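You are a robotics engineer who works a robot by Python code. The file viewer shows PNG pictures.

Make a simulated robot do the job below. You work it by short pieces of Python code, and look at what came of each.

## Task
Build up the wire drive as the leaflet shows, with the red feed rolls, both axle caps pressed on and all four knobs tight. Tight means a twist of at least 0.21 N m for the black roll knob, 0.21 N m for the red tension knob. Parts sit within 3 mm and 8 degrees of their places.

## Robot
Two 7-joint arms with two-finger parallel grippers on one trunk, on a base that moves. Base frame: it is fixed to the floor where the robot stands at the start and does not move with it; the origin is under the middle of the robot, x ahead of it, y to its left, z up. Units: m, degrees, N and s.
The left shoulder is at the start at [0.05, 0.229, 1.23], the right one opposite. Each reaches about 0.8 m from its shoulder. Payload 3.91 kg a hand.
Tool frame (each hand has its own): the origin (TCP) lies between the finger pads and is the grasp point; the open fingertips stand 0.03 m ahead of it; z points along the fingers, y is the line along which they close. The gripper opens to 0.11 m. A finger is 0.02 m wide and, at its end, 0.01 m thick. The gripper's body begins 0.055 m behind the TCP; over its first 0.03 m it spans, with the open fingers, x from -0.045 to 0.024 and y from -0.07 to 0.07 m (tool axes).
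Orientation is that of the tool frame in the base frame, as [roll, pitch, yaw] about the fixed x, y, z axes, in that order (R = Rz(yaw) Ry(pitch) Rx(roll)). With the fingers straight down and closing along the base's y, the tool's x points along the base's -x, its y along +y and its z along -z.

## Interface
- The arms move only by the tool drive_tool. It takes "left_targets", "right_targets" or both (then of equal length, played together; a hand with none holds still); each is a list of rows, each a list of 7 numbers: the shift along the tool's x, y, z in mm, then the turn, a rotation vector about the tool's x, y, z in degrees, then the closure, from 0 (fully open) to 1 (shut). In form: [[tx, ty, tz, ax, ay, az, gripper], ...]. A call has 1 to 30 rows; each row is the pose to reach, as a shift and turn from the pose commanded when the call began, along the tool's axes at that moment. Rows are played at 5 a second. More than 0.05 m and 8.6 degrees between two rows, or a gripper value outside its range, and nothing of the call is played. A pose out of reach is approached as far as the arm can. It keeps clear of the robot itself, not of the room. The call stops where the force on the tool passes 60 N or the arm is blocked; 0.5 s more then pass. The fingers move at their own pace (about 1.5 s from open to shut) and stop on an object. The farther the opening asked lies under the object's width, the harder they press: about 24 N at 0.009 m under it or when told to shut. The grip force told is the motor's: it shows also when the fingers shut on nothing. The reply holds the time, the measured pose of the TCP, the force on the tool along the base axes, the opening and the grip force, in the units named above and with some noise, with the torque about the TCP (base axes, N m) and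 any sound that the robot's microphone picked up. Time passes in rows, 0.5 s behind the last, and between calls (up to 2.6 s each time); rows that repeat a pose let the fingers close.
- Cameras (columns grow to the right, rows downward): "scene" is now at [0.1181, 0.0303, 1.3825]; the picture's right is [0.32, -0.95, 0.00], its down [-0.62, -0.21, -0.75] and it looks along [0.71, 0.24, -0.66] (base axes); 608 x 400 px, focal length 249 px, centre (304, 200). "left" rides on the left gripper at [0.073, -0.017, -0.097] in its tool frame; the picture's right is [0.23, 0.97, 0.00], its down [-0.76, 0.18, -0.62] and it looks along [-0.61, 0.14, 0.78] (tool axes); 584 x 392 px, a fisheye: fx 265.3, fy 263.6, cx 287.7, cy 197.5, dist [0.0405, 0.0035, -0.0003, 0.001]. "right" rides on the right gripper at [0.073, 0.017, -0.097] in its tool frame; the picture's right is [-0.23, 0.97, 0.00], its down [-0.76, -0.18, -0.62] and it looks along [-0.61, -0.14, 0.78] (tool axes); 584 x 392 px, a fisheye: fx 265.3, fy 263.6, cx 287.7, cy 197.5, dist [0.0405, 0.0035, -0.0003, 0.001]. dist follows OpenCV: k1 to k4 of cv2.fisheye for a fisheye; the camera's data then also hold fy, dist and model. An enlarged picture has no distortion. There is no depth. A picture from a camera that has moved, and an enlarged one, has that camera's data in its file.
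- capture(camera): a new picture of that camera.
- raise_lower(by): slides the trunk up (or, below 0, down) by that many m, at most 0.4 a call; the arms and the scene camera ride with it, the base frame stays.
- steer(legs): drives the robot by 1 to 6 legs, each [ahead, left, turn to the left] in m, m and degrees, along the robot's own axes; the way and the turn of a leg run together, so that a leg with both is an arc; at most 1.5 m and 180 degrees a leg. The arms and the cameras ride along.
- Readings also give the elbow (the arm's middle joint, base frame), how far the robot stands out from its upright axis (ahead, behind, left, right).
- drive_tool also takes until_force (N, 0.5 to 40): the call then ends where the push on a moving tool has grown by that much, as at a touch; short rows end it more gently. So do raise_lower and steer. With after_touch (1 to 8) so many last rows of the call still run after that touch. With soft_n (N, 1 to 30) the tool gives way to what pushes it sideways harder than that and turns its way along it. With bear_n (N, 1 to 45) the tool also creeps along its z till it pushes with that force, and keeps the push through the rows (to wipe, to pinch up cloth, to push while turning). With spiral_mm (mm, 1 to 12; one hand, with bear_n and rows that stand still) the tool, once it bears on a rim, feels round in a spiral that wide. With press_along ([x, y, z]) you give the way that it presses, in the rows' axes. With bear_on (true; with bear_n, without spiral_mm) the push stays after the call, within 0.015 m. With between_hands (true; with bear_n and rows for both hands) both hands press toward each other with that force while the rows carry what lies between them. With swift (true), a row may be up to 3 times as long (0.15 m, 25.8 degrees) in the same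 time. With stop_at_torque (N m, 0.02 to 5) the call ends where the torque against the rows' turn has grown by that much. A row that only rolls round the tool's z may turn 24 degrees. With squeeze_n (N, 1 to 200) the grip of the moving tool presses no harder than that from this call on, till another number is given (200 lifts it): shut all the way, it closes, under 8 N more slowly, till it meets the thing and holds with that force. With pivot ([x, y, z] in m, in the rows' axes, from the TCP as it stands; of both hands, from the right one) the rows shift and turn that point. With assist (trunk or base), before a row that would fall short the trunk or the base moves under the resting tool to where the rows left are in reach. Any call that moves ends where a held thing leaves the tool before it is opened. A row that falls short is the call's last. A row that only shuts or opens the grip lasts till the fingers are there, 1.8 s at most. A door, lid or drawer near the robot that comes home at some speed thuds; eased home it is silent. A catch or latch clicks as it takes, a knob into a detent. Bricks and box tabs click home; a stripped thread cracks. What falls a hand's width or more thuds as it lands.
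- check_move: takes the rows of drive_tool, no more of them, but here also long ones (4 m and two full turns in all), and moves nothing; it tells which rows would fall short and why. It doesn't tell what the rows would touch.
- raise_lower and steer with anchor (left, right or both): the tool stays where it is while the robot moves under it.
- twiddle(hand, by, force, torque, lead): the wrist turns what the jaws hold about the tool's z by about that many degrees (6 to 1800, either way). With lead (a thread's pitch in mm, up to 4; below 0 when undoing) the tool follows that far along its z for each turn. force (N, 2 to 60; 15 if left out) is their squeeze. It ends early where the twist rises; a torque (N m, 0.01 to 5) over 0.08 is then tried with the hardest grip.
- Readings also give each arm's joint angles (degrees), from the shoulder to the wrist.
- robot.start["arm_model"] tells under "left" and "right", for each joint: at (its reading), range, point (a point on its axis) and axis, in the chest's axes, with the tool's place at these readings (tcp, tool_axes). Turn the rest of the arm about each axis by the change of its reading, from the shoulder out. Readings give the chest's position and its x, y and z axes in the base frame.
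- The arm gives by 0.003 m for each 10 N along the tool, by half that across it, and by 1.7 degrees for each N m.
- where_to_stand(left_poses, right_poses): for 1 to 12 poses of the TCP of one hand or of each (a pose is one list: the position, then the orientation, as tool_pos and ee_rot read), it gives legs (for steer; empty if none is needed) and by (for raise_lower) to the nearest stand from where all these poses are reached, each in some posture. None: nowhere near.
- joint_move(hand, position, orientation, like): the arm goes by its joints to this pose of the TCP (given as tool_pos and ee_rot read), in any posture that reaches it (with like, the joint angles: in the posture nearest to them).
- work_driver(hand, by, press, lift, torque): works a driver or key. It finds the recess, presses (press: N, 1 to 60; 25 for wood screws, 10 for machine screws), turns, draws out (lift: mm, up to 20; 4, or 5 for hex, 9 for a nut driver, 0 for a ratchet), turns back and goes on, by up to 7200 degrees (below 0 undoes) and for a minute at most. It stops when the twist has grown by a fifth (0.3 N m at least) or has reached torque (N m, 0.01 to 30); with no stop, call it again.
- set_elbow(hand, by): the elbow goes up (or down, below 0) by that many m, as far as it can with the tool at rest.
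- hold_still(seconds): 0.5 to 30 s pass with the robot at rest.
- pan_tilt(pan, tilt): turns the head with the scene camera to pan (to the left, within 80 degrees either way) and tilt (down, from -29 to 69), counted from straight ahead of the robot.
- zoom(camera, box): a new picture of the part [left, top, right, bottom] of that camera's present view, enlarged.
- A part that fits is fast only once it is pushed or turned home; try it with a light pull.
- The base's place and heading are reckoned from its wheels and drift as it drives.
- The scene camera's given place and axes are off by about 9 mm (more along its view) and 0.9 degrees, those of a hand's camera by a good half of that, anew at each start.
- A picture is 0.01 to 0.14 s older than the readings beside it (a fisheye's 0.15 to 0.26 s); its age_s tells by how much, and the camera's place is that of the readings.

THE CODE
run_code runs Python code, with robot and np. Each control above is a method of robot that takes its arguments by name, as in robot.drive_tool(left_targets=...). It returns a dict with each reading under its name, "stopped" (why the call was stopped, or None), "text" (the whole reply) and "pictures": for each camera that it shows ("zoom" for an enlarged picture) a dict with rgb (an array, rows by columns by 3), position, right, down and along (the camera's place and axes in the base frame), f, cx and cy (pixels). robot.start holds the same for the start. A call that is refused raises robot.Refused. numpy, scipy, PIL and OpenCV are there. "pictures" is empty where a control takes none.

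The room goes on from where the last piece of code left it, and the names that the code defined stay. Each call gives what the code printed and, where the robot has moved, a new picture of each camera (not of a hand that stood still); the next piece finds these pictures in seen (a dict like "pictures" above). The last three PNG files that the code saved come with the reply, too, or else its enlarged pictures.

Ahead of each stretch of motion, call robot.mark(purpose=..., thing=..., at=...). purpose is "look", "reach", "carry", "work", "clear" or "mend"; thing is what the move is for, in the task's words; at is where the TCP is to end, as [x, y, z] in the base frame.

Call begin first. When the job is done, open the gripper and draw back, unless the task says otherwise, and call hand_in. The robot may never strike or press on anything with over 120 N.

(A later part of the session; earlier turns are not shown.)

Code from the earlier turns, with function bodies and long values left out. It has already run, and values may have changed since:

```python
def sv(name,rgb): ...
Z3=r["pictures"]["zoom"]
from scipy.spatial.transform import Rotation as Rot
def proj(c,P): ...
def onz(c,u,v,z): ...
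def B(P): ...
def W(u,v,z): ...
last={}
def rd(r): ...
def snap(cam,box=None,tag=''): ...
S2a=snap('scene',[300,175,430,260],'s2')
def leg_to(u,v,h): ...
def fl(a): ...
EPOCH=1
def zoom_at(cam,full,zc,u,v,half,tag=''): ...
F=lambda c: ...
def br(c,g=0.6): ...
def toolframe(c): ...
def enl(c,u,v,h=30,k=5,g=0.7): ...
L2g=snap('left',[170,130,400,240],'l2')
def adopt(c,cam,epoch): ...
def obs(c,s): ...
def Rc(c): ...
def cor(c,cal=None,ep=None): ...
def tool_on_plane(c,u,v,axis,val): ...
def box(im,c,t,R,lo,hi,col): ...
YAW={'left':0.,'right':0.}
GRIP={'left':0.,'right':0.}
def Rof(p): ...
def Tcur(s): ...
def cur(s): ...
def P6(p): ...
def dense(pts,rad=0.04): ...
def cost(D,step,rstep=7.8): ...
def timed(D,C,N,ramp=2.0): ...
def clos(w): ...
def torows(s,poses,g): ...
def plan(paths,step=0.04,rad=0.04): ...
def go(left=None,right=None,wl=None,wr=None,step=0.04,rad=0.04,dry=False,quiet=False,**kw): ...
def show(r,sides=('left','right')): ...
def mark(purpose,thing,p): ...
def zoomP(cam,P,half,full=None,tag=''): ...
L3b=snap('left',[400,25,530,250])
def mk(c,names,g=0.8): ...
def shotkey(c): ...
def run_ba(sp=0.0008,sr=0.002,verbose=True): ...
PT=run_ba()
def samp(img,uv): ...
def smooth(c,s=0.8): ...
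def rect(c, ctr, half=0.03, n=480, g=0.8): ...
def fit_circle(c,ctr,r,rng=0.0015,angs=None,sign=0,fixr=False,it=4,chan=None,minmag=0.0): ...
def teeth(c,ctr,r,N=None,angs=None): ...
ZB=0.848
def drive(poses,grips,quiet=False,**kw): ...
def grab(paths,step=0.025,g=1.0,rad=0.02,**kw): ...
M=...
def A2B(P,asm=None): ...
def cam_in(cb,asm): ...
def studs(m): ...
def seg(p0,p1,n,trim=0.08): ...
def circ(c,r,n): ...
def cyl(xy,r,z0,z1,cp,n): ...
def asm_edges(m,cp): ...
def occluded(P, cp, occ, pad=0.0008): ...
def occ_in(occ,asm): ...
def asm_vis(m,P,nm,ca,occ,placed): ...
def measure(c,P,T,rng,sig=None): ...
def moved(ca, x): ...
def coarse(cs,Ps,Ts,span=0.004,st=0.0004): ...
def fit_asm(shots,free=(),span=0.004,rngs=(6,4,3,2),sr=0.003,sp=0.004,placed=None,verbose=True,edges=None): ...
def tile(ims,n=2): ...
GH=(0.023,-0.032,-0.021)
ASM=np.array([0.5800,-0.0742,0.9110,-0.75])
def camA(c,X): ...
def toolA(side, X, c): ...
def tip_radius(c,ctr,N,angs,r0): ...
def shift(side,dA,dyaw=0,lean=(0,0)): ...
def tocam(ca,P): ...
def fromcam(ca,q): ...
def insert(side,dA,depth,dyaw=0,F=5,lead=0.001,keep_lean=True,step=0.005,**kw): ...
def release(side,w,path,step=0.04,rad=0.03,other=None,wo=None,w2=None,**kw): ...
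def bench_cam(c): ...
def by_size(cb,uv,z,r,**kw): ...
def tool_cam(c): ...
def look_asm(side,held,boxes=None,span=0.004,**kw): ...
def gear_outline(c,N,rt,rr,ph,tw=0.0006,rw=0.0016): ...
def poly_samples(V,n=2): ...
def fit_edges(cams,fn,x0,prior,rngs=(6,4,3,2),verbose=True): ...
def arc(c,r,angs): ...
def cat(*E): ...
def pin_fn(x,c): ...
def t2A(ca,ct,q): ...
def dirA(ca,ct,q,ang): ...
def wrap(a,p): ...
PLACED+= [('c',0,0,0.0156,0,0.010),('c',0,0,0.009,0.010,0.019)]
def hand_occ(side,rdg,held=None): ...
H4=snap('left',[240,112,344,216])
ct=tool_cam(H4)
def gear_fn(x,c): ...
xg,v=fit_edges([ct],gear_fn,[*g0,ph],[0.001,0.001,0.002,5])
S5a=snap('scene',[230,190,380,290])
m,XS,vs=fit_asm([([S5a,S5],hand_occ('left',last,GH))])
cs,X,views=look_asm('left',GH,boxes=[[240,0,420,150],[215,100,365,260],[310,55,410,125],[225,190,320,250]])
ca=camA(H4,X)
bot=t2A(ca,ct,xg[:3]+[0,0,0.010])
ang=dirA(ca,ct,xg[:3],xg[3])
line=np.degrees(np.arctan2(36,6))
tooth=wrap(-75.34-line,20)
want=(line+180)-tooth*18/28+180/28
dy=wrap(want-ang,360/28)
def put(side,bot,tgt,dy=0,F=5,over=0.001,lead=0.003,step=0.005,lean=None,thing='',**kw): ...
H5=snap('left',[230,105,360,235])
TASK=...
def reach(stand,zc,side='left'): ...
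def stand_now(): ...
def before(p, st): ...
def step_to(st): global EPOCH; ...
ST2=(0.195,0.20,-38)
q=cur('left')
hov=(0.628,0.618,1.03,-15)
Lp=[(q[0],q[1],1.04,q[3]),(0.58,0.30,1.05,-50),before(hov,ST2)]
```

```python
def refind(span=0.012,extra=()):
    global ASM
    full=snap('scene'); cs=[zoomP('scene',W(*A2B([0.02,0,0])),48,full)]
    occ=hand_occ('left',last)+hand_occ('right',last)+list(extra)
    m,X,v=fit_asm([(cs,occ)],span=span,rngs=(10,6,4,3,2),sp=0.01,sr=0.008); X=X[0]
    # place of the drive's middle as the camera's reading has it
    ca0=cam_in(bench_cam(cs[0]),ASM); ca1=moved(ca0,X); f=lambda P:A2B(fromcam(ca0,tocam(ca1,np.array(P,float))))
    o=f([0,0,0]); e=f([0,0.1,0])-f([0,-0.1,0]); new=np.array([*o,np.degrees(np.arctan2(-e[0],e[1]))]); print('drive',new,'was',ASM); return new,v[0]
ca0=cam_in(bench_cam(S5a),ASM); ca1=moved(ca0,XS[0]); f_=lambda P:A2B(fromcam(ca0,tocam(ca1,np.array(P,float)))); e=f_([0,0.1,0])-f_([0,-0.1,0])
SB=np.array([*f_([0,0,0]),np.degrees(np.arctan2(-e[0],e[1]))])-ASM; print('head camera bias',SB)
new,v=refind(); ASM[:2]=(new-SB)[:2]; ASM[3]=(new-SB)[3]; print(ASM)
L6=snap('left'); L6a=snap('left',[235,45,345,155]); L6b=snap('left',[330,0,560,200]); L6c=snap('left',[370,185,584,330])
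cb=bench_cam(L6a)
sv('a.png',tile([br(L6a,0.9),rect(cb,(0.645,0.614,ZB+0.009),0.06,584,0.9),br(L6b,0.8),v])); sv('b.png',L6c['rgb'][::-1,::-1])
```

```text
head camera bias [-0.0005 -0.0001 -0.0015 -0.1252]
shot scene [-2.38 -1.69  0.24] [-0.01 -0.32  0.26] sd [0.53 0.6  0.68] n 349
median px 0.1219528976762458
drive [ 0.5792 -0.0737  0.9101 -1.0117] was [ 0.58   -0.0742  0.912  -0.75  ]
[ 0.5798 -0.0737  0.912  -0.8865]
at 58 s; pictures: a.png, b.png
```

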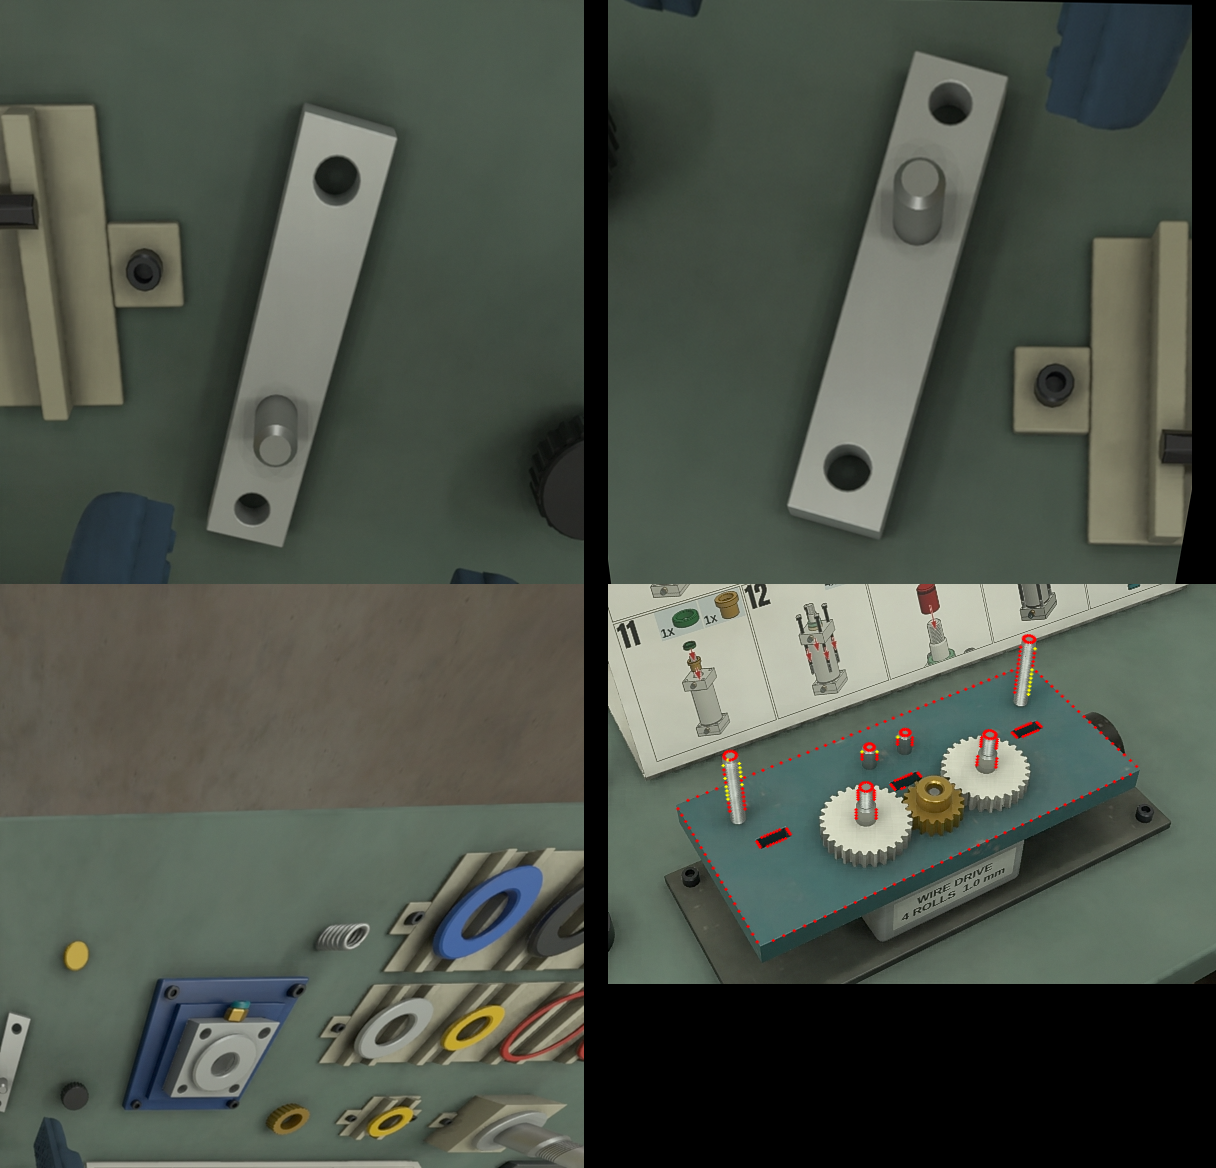

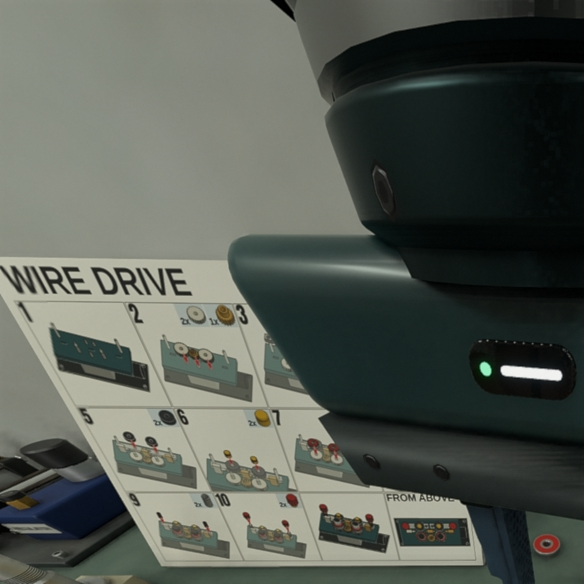

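```python
def arm_edges(x,dims,cp):
    # x: pivot hole (top face) and the direction to the outer hole, in a frame with z up
    w,e0,e1,r0,r1,bp,rp,tp,hp=dims; a=np.radians(x[3]); ex=np.array([np.cos(a),np.sin(a),0]); ey=np.array([-np.sin(a),np.cos(a),0]); o=np.array(x[:3])
    C=[o-e0*ex-w/2*ey,o+(0.077+e1)*ex-w/2*ey,o+(0.077+e1)*ex+w/2*ey,o-e0*ex+w/2*ey]
    E=[seg(C[i],C[(i+1)%4],24 if i%2==0 else 8) for i in range(4)]+[circ(o,r0,24),circ(o+0.077*ex,r1,24),circ(o+bp*ex+[0,0,hp],tp,20)]
    return cat(*E)
cb=bench_cam(L6a); p0=onz(cb,252,508,0.857); p1=onz(cb,337,180,0.857); print(p0,p1,np.linalg.norm(p1-p0))
x0=[*p0,np.degrees(np.arctan2(*(p1-p0)[1::-1])),0.0195,0.0085,0.010,0.0043,0.0049,0.025,0.005,0.0037,0.018]
xa,v=fit_edges([cb],lambda x,c:arm_edges(x[:4],x[4:],c['position']),x0,[0.003,0.003,0.003,2]+[0.002]*5+[0.00005,0.001,0.001,0.005],rngs=(10,8,5,3,2))
ARMD=xa[4:]; print(ARMD*1000)
print('tab corners',onz(cb,181,223,ZB+0.002),onz(cb,183,305,ZB+0.002),'screw',onz(cb,144,273,ZB+0.007))
zs=[zoom_at('left',L6,L6c,584-u,584-w,17) for u,w in ((150,450),(245,455),(170,530),(260,530))]
sv('a.png',v[0]); sv('b.png',tile([F(z) for z in zs]))
```

```text
[0.6835 0.6037 0.857 ] [0.6087 0.6249 0.857 ] 0.0776973935009552
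fit [  0.6825   0.6038   0.8595 164.261    0.0196   0.0084   0.0109   0.0044   0.0048   0.025    0.005    0.0035   0.02  ] sd [0.0001 0.     0.0003 0.0379 0.0001 0.0001 0.0001 0.     0.     0.     0.001  0.     0.0002] median px 0.07
[19.5992  8.4256 10.8588  4.3832  4.8393 25.0005  5.      3.4704 20.0459]
tab corners [0.6181 0.5906 0.85  ] [0.6358 0.5896 0.85  ] screw [0.6271 0.582  0.855 ]
at 58 s; pictures: a.png, b.png
```

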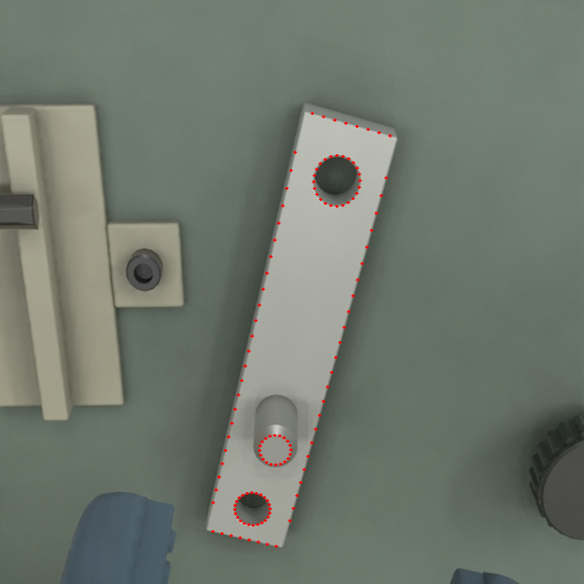

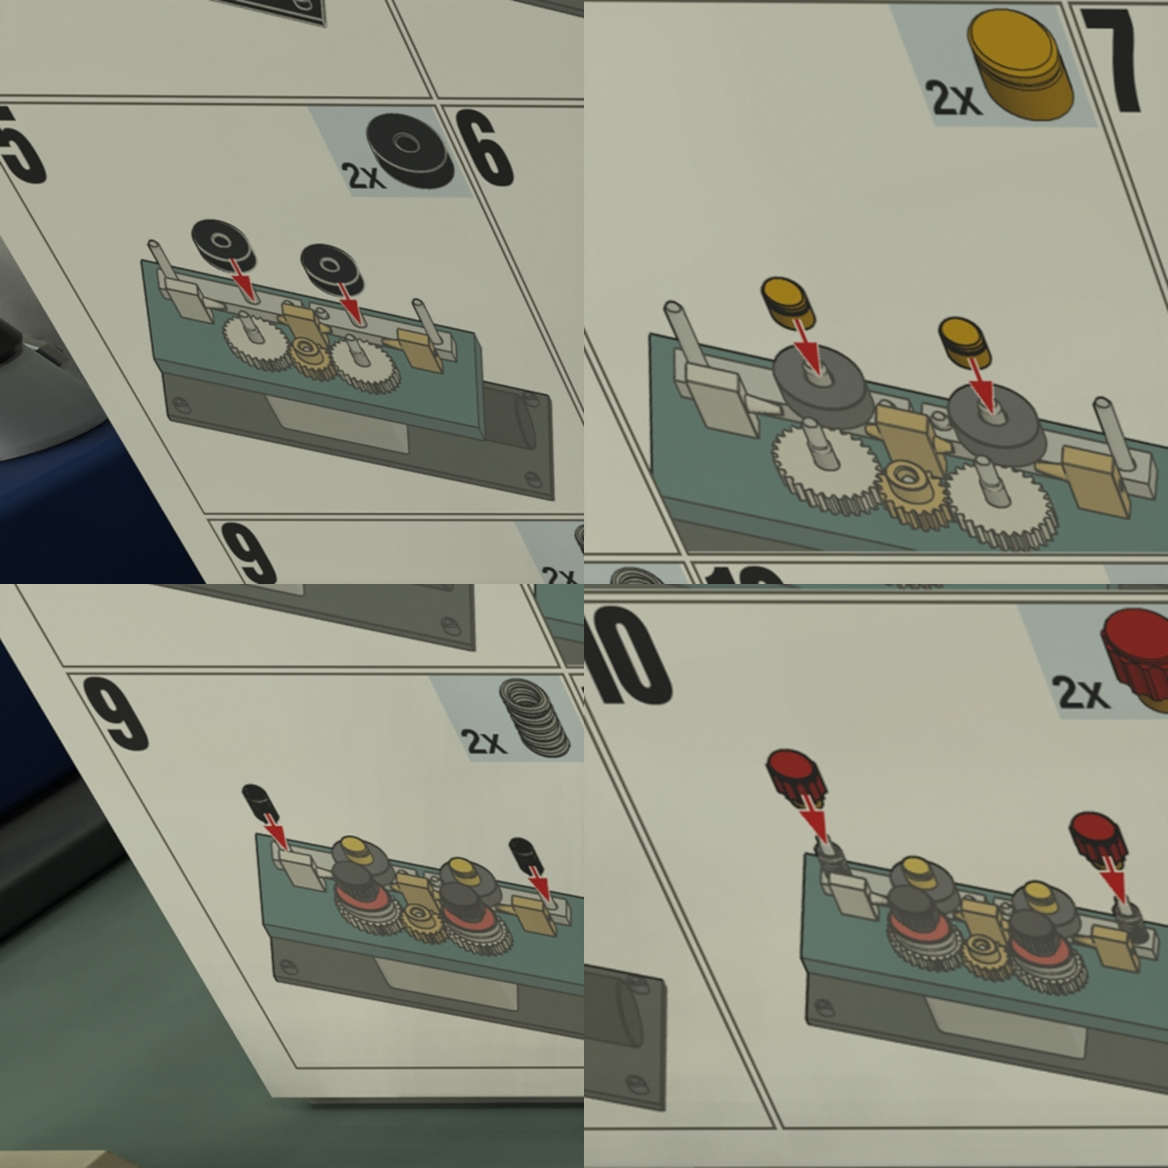

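```python
a=np.radians(xa[3]); gp=xa[:3]+0.053*np.array([np.cos(a),np.sin(a),0])
Lp=[(gp[0],gp[1]+0.0004,gp[2]+0.08,xa[3]-180),(gp[0],gp[1]+0.0004,gp[2]+0.0213,xa[3]-180)]
GRIP['left']=clos(0.027)
mark("reach","first pressure arm",Lp[-1]); r=grab({'left':Lp},step=0.03)
H6=snap('left',[205,20,375,260]); ct=tool_cam(H6)
sv('a.png',br(H6,0.8))
```

```text
t 60.2 stopped None base [0.14, 0.2404, -24.5] chest 1.172
  left [  0.6305   0.6188   0.8817 -15.6003   0.2621  -0.177 ] F [ 0.9242 -0.4311 -0.2   ] T [0.01, -0.03, -0.01] w 0.0192 23.4 q [95, 138, -110, 110, 81, -76, -4] elb [0.34 0.66 1.14]
  >> left joints allow a turn about the tool's z of: [170.0, -180.0]
at 60 s; pictures: scene, left, a.png
```

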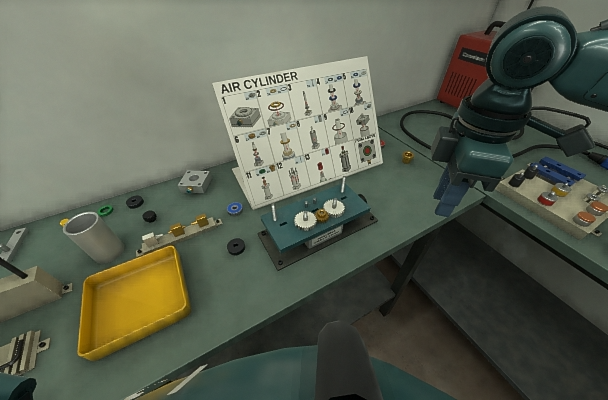

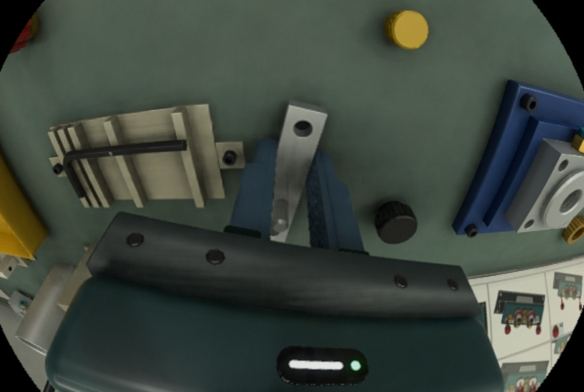

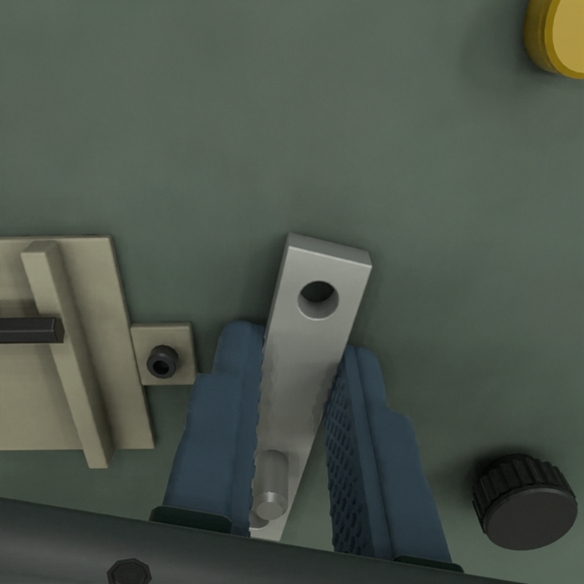

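```python
q=cur('left'); T=A2B([0.046,0.064,M['ho']+0.007+0.0313]); yw=-90+ASM[3]
Lp=[(q[0],q[1],0.98,q[3]),(0.60,0.42,1.03,-40),(T[0],T[1]+0.01,1.03,yw),(*T,yw)]
if go(left=Lp,dry=True,rad=0.05):
    mark("carry","first pressure arm",Lp[-1]); r=go(left=Lp,rad=0.05)
    ARMH=[(-0.0135,0,0.0485,0.010,-0.0315,-0.021)]
    cs,X,views=look_asm('left',ARMH,boxes=[[150,0,400,170],[215,80,365,260]]); sv('a.png',tile(views))
```

```text
21 rows: every row is in reach
t 64.8 stopped None base [0.1399, 0.2404, -24.5] chest 1.171
  left [  0.627   -0.0127   0.9935 -90.8      0.0042   0.3   ] F [-0.9691 -0.1755 -0.4   ] T [-0.01, -0.03, 0.0] w 0.0191 24.2 q [85, 29, -82, 94, 86, -97, 13] elb [0.68 0.28 1.15]
  >> left joints allow a turn about the tool's z of: [180.0, -160.0]
shot left [0.96 0.98 2.11] [ 0.05 -0.08  0.03] sd [0.34 0.52 0.23] n 183
median px 0.32968348196039576
at 65 s; pictures: scene, left, a.png
```

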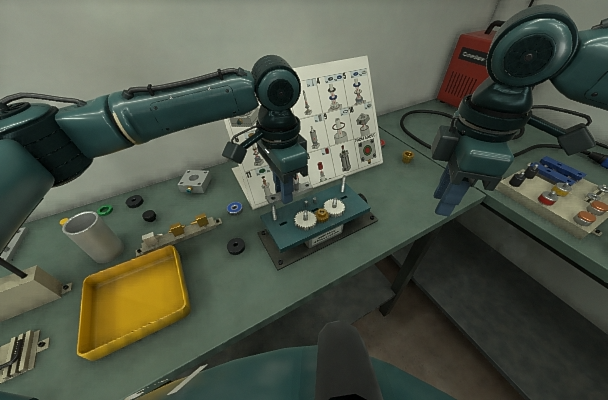

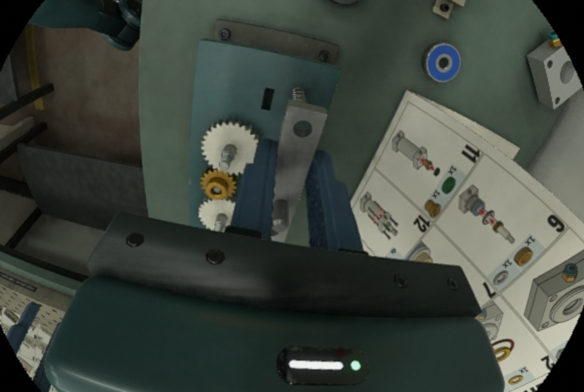

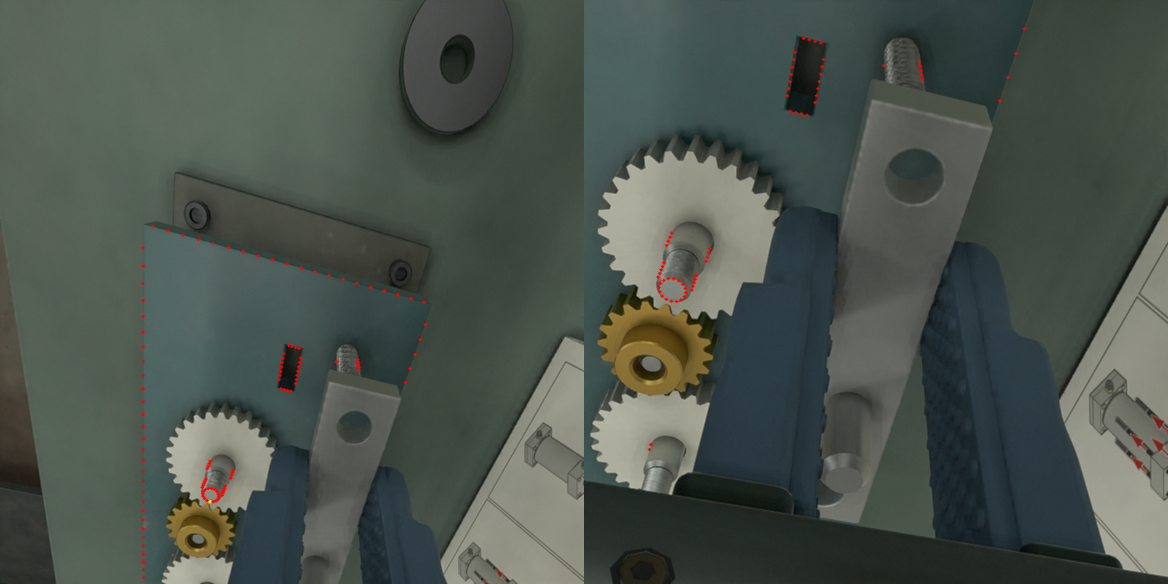

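```python
FLIP=np.diag([1.,-1,-1])
def up_cam(c):
    d=tool_cam(c)
    for k in ('position','right','down','along'): d[k]=FLIP@d[k]
    return d
def arm_held(x,c,sel):
    # x: outer hole on the top face, direction pivot->outer, pitch
    P,T=arm_edges([-0.077,0,0,0],ARMD,None); R=Rot.from_euler('zy',[x[3],x[4]],degrees=True).as_matrix(); return (P@R.T+x[:3])[sel],(T@R.T)[sel]
def fit_arm(c,x0,w=0.0192):
    cu=up_cam(c); P,T=arm_held(np.array(x0),cu,slice(None)); uv=proj(cu,P)
    occ=[('b',0,sg*(w/2+0.0075),0,0.0105,0.007,-0.031,0.055) for sg in (-1,1)]+[('b',0,0,0,0.0245,0.06,0.0545,0.11)]
    a=np.radians(x0[3]); pin=np.array(x0[:2])-0.052*np.array([np.cos(a),np.sin(a)]); occ.append(('c',*pin,0.005,x0[2],x0[2]+0.018))
    sel=~occluded(P,cu['position'],occ,pad=0.001)&(uv.min(1)>6)&(uv.max(1)<578)
    x,v=fit_edges([cu],lambda x,c:arm_held(x,c,sel),x0,[0.002,0.001,0.002,1,1],rngs=(10,8,5,3,2)); return x,v[0],cu
H7=snap('left',[225,90,375,250])
xh0,v0,_=fit_arm(H6,[0.024,0,-0.0213,0,0]); xh,v1,cu=fit_arm(H7,xh0)
ca=camA(H7,X)
def arm_pts(x,ca,cu):
    R=Rot.from_euler('zy',[x[3],x[4]],degrees=True).as_matrix(); return [t2A(ca,cu,R@np.array(p)+x[:3]) for p in ([0,0,-0.010],[-0.077,0,-0.010])]
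print(arm_pts(xh,ca,cu),arm_pts(xh0,ca,cu))
sv('a.png',tile([v0,v1]))
```

```text
fit [ 0.0238  0.0004 -0.0215  0.2841  0.2157] sd [0.0002 0.0001 0.0005 0.1122 0.5338] median px 0.12
fit [ 0.0237  0.0004 -0.0213  0.3177 -0.008 ] sd [0.0002 0.0001 0.0005 0.0835 0.4868] median px 0.26
[array([0.0471, 0.0867, 0.0524]), array([0.0477, 0.0097, 0.0519])] [array([0.0471, 0.0867, 0.0522]), array([0.0476, 0.0097, 0.052 ])]
at 65 s; pictures: a.png
```

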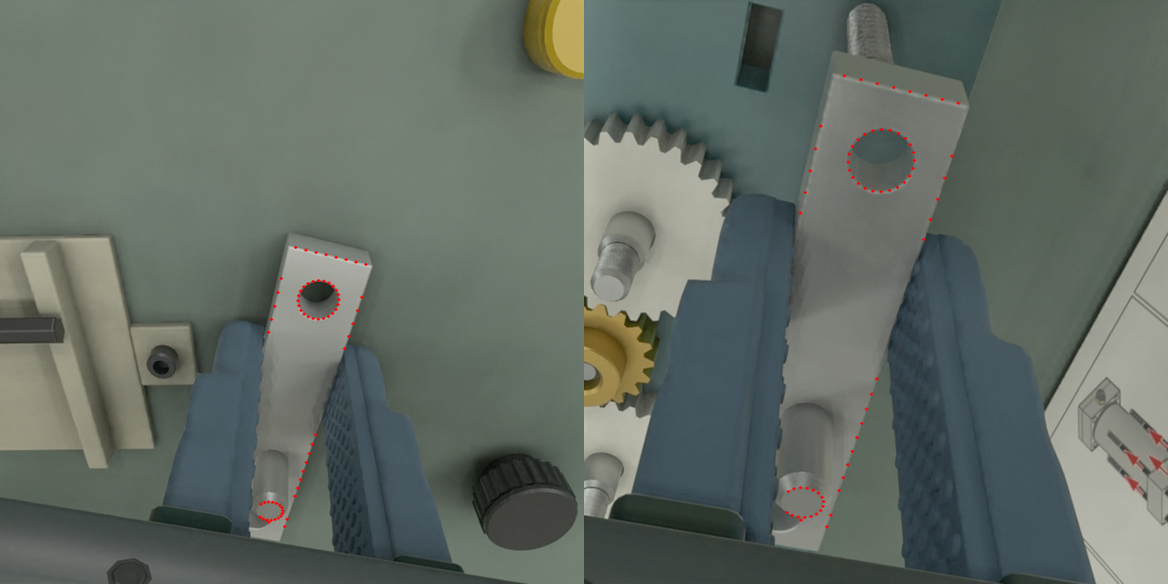

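```python
o,pv=arm_pts(xh,ca,cu); mid=o+(pv-o)*24/77; dy=90-np.degrees(np.arctan2(*(o-pv)[1::-1])); print(mid,dy)
r=put('left',mid,(0.046,0.064,0),dy,thing='first pressure arm')
H8=snap('left',[205,70,385,260]); sv('a.png',br(H8,0.7))
```

```text
[0.0473 0.0627 0.0523] -0.4315289330270673
t 68.3 stopped stopped in row 13 (left hand): the force on the tool changed by as much as was asked; the commanded pose now lies on the row's line, as far along as the tool got base [0.14, 0.2403, -24.5] chest 1.1678
  left [  0.6264  -0.0098   0.9417 -90.9     -0.0016  -0.1   ] F [ 1.7725 -0.3292  0.6   ] T [0.07, -0.06, 0.09] w 0.0191 24.2 q [82, 29, -85, 95, 83, -91, 13] elb [0.68 0.29 1.13]
  >> left joints allow a turn about the tool's z of: [180.0, -160.0]
  >> stopped in row 13 (left hand): the force on the tool changed by as much as was asked; the commanded pose now lies on the row's line, as far along as the tool got
  down 51.8 mm; the seat is at 52.3
at 68 s; pictures: scene, left, a.png
```

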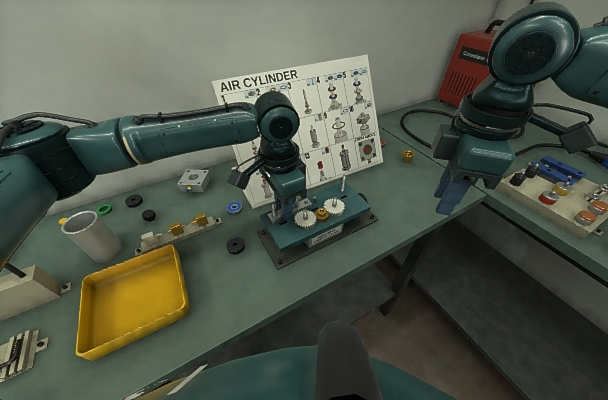

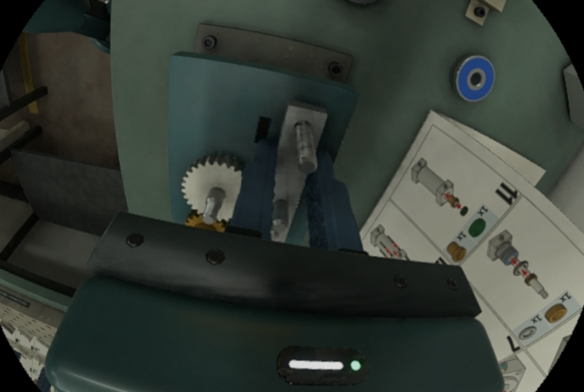

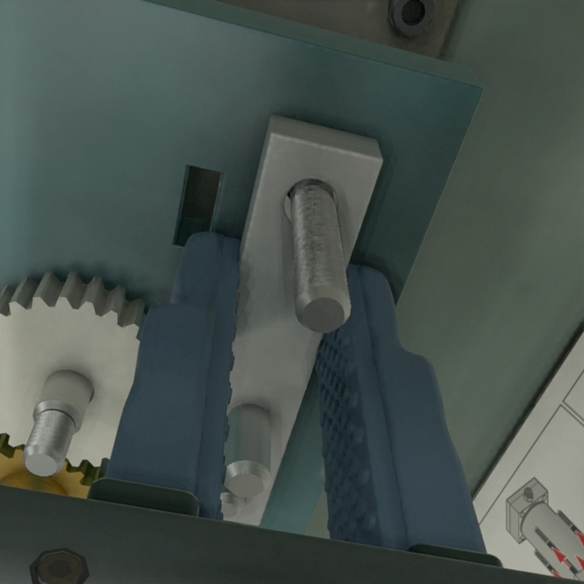

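```python
print('wall foot',onz(bench_cam(L3b),331,0,ZB),onz(bench_cam(L3b),478,583,ZB),onz(bench_cam(L2g),60,310,ZB),onz(bench_cam(L2g),520,398,ZB))
PLACED+=[('b',0.046,0.0507,0,0.010,0.0485,0,0.010),('c',0.046,0.036,0.005,0.01,0.029)]
q=cur('left')
Lp=[(q[0],q[1],1.03,q[3]),(0.70,0.22,1.05,-65),(0.9136,0.528,1.05,-11),(0.9136,0.528,0.95,-11)]
go(left=Lp[:3]+[(0.9136,0.528,0.88,-11)],dry=True,rad=0.04)
```

```text
wall foot [0.9734 0.4351 0.848 ] [ 0.9666 -0.0002  0.848 ] [0.9769 0.3207 0.848 ] [0.9841 0.6848 0.848 ]
24 rows: every row is in reach
at 68 s; pictures: scene
```

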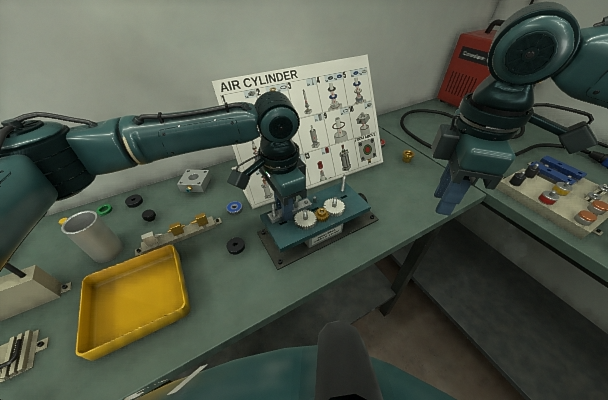

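```python
Lp=[(q[0],q[1],1.03,q[3]),(0.70,0.22,1.05,-65),(0.908,0.528,1.05,-11),(0.910,0.528,0.95,-11)]
mark("reach","second pressure arm",Lp[-1]); r=release('left',0.026,Lp,w2=0.032,rad=0.04)
L9=snap('left'); L9a=snap('left',[215,35,365,195]); cb=bench_cam(L9a)
xa,v=fit_edges([cb],lambda x,c:arm_edges(x[:4],ARMD,c['position']),[0.8616,0.5383,0.859,-11.1],[0.003,0.003,0.003,2],rngs=(14,10,8,5,3,2))
L9b=snap('left',[370,40,584,260])
sv('a.png',tile([v[0],br(L9b,0.8)]))
```

```text
t 73.6 stopped None base [0.14, 0.2404, -24.5] chest 1.1725
  left [  0.9147   0.5236   0.9524 -11.701   -0.2126   0.4525] F [-0.0498  0.218  -0.4   ] T [0.0, -0.02, 0.0] w 0.0321 0.1 q [69, 81, -70, 53, 87, -88, -3] elb [0.62 0.55 1.15]
  >> left joints allow a turn about the tool's z of: [170.0, -170.0]
fit [  0.8644   0.5379   0.8582 -12.1793] sd [0.     0.     0.0002 0.0446] median px 0.19
at 74 s; pictures: scene, left, a.png
```

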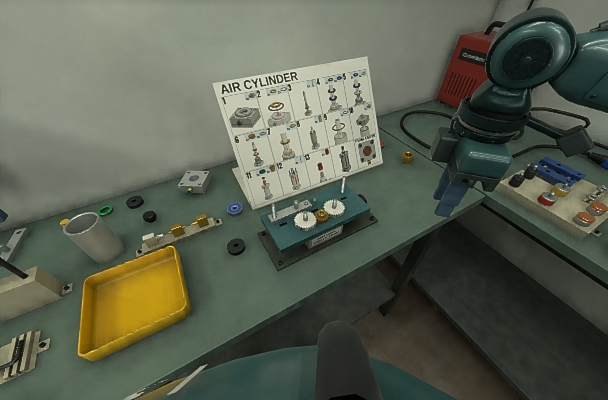

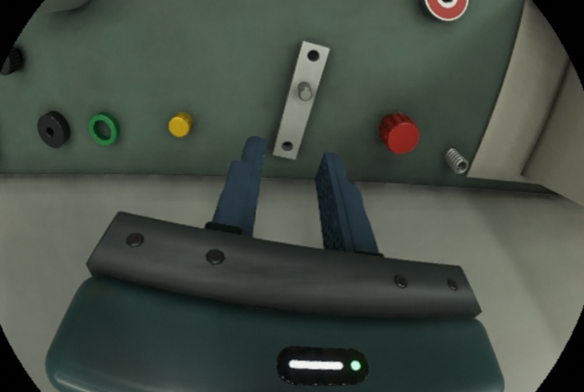

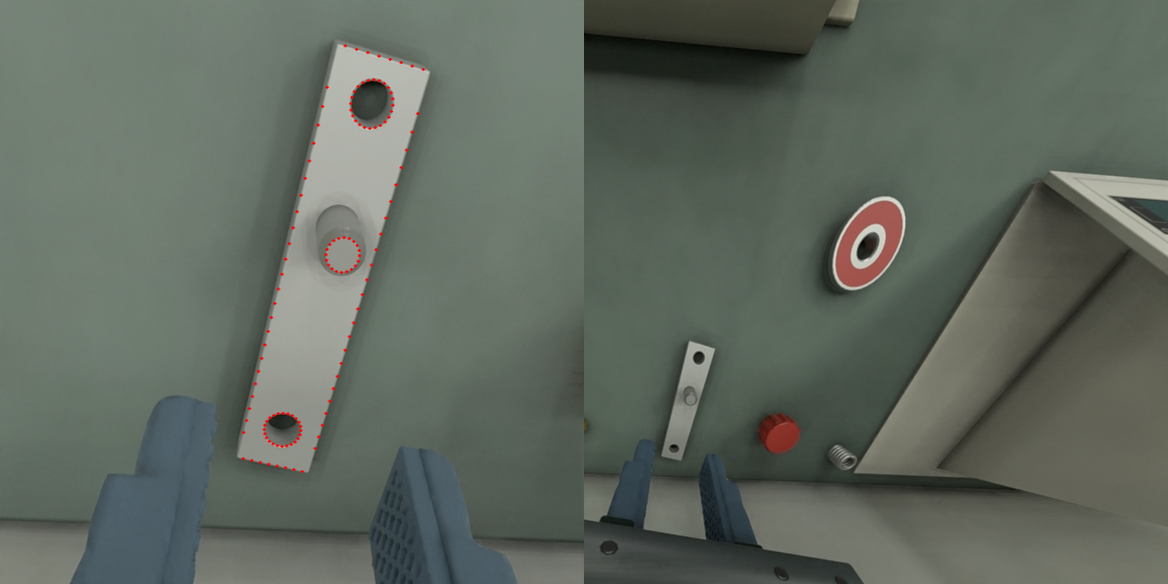

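```python
def Rmeas(s): return Rot.from_euler('xyz',last[s+'_ee_rot'],degrees=True).as_matrix()
CMD={s:Rmeas(s) for s in ('left','right')}
def Tcur(s): return last[s+'_tool_pos'].copy(),CMD[s]
def settle(s,R,r,gain=0.25):
    e=Rot.from_matrix(Rmeas(s)@R.T).as_rotvec(); free=np.linalg.norm(r[s+'_wrist_force'])<2.5 and np.linalg.norm(r[s+'_torque'])<0.12
    CMD[s]=Rmeas(s) if np.degrees(np.linalg.norm(e))>1.5 else Rot.from_rotvec(e*(gain if free else 0)).as_matrix()@R
def drive(poses,grips,quiet=False,**kw):
    r=rd(robot.drive_tool(**{s+'_targets':torows(s,poses[s],grips[s]) for s in poses},**kw))
    for s in poses:
        GRIP[s]=float(np.atleast_1d(grips[s])[-1]); settle(s,Rof(poses[s][-1]),r); YAW[s]=poses[s][-1][3]; YAW[s]=cur(s)[3]
    if not quiet: show(r,list(poses))
    return r
def go(left=None,right=None,wl=None,wr=None,step=0.04,rad=0.04,dry=False,**kw):
    paths={s:p for s,p in (('left',left),('right',right)) if p is not None}
    PP=plan(paths,step,rad); g={s:(GRIP[s] if w is None else clos(w)) for s,w in (('left',wl),('right',wr))}
    N=len(next(iter(PP.values())))
    if dry:
        idx=list(range(N)) if N<=30 else list(np.unique(np.linspace(0,N-1,30).round().astype(int)))
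        r=robot.check_move(**{s+'_targets':torows(s,PP[s][idx],g[s]) for s in PP}); print(N,'rows:',r['text']); return r['text']=='every row is in reach' and N<30
    return drive(PP,g,**kw)
def step_to(st):
    global EPOCH
    s0=stand_now(); r=rd(robot.steer(legs=[leg_to(*st)])); EPOCH+=1; dh=stand_now()[2]-s0[2]
    for s in YAW: settle(s,Rot.from_euler('z',dh,degrees=True).as_matrix()@CMD[s],r); YAW[s]+=dh; YAW[s]=cur(s)[3]
    show(r); print('stand',stand_now()); return r
a=np.radians(xa[3]); gp=xa[:3]+0.052*np.array([np.cos(a),np.sin(a),0])
Lp=[(gp[0],gp[1],gp[2]+0.0213,xa[3])]
mark("reach","second pressure arm",Lp[-1]); r=grab({'left':Lp})
H6=snap('left',[225,30,375,250]); xh0,v0,_=fit_arm(H6,[-0.025,0,-0.0213,180,0]); sv('a.png',v0)
q=cur('left'); T=A2B([0.046,-0.063,M['ho']+0.007+0.0313]); yw=-90+ASM[3]
Lp=[(q[0]-0.003,q[1],1.05,q[3]),(0.70,0.25,1.06,-60),(T[0],T[1]+0.13,1.04,yw),(T[0],T[1]+0.005,1.03,yw),(*T,yw)]
go(left=Lp+[(T[0],T[1],0.942,yw)],dry=True,rad=0.05)
```

```text
t 75.6 stopped None base [0.14, 0.2404, -24.5] chest 1.1725
  left [  0.9162   0.5272   0.8806 -12.2094  -0.0159  -0.0733] F [0.6018 0.7797 0.6   ] T [-0.01, 0.03, 0.0] w 0.0189 24.3 q [60, 78, -71, 46, 93, -78, -6] elb [0.62 0.54 1.13]
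  >> left joints allow a turn about the tool's z of: [160.0, -170.0]
fit [ -0.023    0.0002  -0.021  180.0951   0.1585] sd [0.     0.0001 0.0001 0.0689 0.1026] median px 0.18
27 rows: every row is in reach
at 76 s; pictures: scene, left, a.png
```

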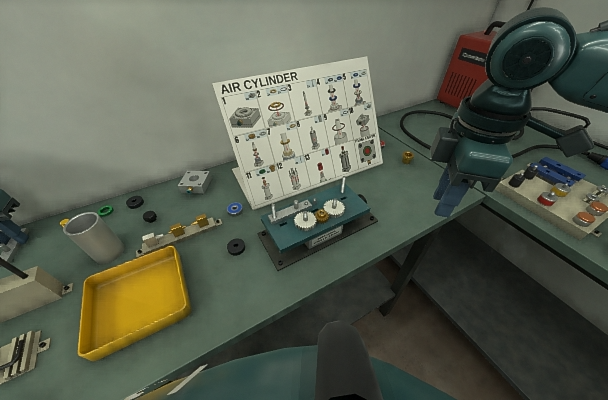

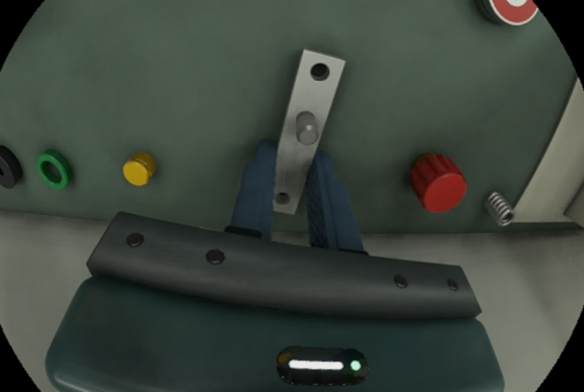

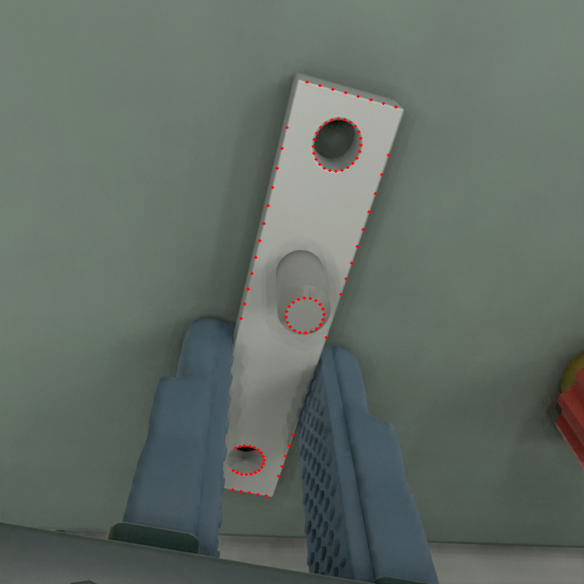

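```python
L10=snap('left'); L10a=snap('left',[400,140,540,250]); L10b=snap('left',[105,135,175,205])
sv('b.png',tile([br(L10a,0.8),br(L10b,0.8)]))
T=A2B([0.046,-0.065,M['ho']+0.007+0.0310])
Lp=[(q[0]-0.003,q[1],1.05,q[3]),(0.70,0.25,1.06,-60),(T[0],T[1]+0.13,1.04,yw),(T[0],T[1]+0.005,1.03,yw),(*T,yw)]
mark("carry","second pressure arm",Lp[-1]); r=go(left=Lp,rad=0.05)
ARMH=[(0.0142,0,0.0485,0.010,-0.0312,-0.021)]
cs,X,views=look_asm('left',ARMH,boxes=[[140,0,400,170],[170,70,380,260]]); 
H7=snap('left',[225,30,375,250]); xh,v1,cu=fit_arm(H7,xh0); ca=camA(H7,X); print(arm_pts(xh,ca,cu),arm_pts(xh0,ca,cu))
sv('a.png',tile(views+[v1]))
```

```text
t 81.3 stopped None base [0.1399, 0.2404, -24.5] chest 1.1751
  left [  0.6248  -0.1406   0.9978 -90.8649  -0.0007  -0.05  ] F [ 0.7511  0.1257 -0.2   ] T [-0.01, -0.04, -0.01] w 0.0189 24.6 q [87, 4, -81, 59, 83, -95, 2] elb [0.62 0.16 1.16]
  >> left joints allow a turn about the tool's z of: [170.0, -170.0]
shot left [0.66 0.85 0.59] [ 0.16 -0.01  0.08] sd [0.2  0.23 0.14] n 231
median px 0.29714469288085044
fit [ -0.0231   0.0003  -0.0211 179.9875   0.0813] sd [0.     0.0001 0.0001 0.0641 0.0921] median px 0.21
[array([ 0.0466, -0.0881,  0.055 ]), array([ 0.0464, -0.0111,  0.0549])] [array([ 0.0467, -0.088 ,  0.0551]), array([ 0.0463, -0.011 ,  0.0549])]
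at 81 s; pictures: scene, left, b.png, a.png
```

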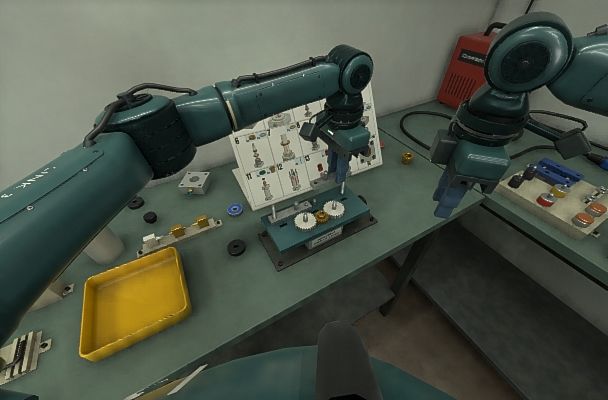

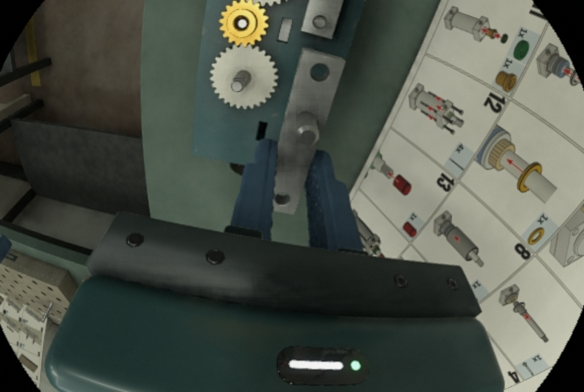

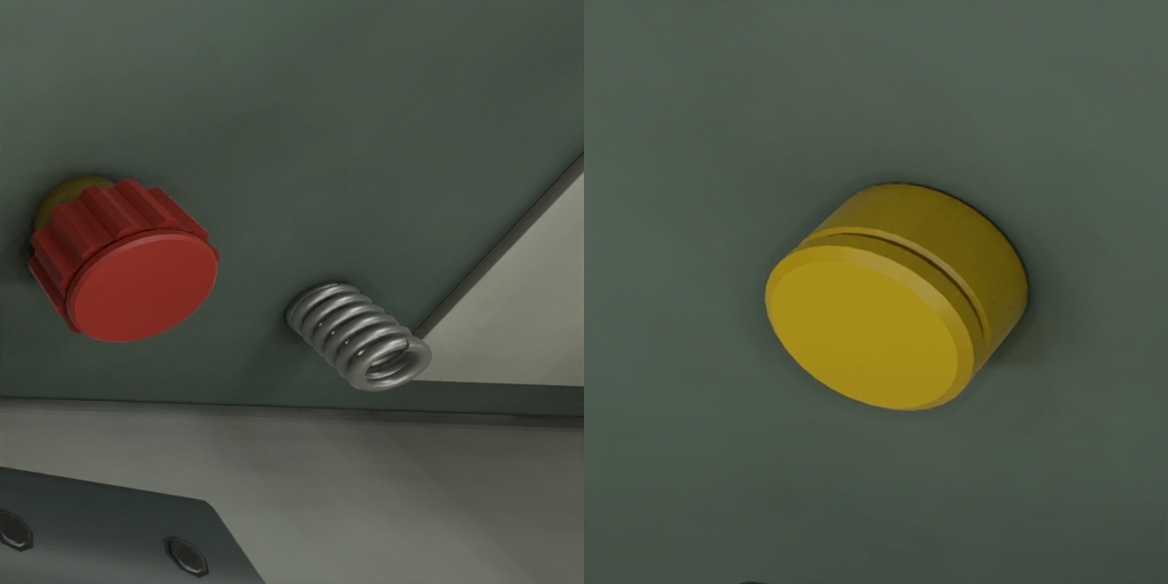

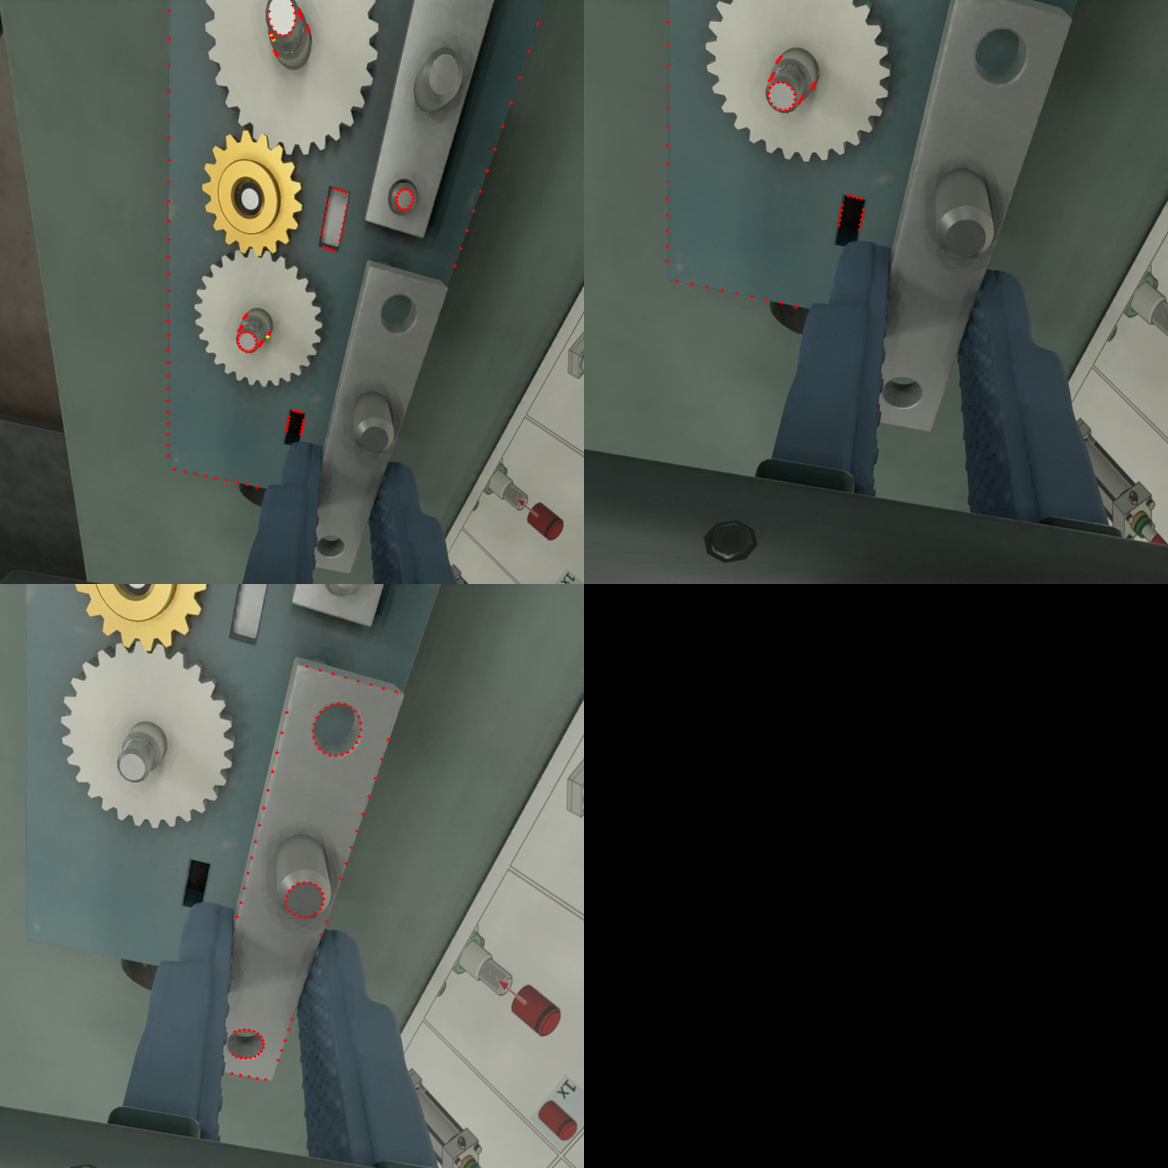

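```python
o,pv=arm_pts(xh,ca,cu); mid=o+(pv-o)*23/77; dy=-90-np.degrees(np.arctan2(*(o-pv)[1::-1])); print(mid,dy)
r=put('left',mid,(0.046,-0.065,0),dy,thing='second pressure arm')
H8=snap('left',[205,30,385,260])
Sg=zoomP('scene',W(0.742,0.205,0.87),24)
sv('a.png',tile([br(H8,0.7),br(Sg,0.8)]))
```

```text
[ 0.0465 -0.0651  0.055 ] -0.15841557655697613
t 84.7 stopped stopped in row 13 (left hand): the force on the tool changed by as much as was asked; the commanded pose now lies on the row's line, as far along as the tool got base [0.1399, 0.2404, -24.5] chest 1.1725
  left [  0.6246  -0.1388   0.9434 -90.9675  -0.0009  -0.0625] F [0.6777 0.2465 1.2   ] T [0.06, 0.01, 0.0] w 0.0189 23.8 q [82, 4, -85, 59, 81, -90, 2] elb [0.62 0.16 1.13]
  >> left joints allow a turn about the tool's z of: [170.0, -170.0]
  >> stopped in row 13 (left hand): the force on the tool changed by as much as was asked; the commanded pose now lies on the row's line, as far along as the tool got
  down 54.4 mm; the seat is at 55.0
at 85 s; pictures: scene, left, a.png
```

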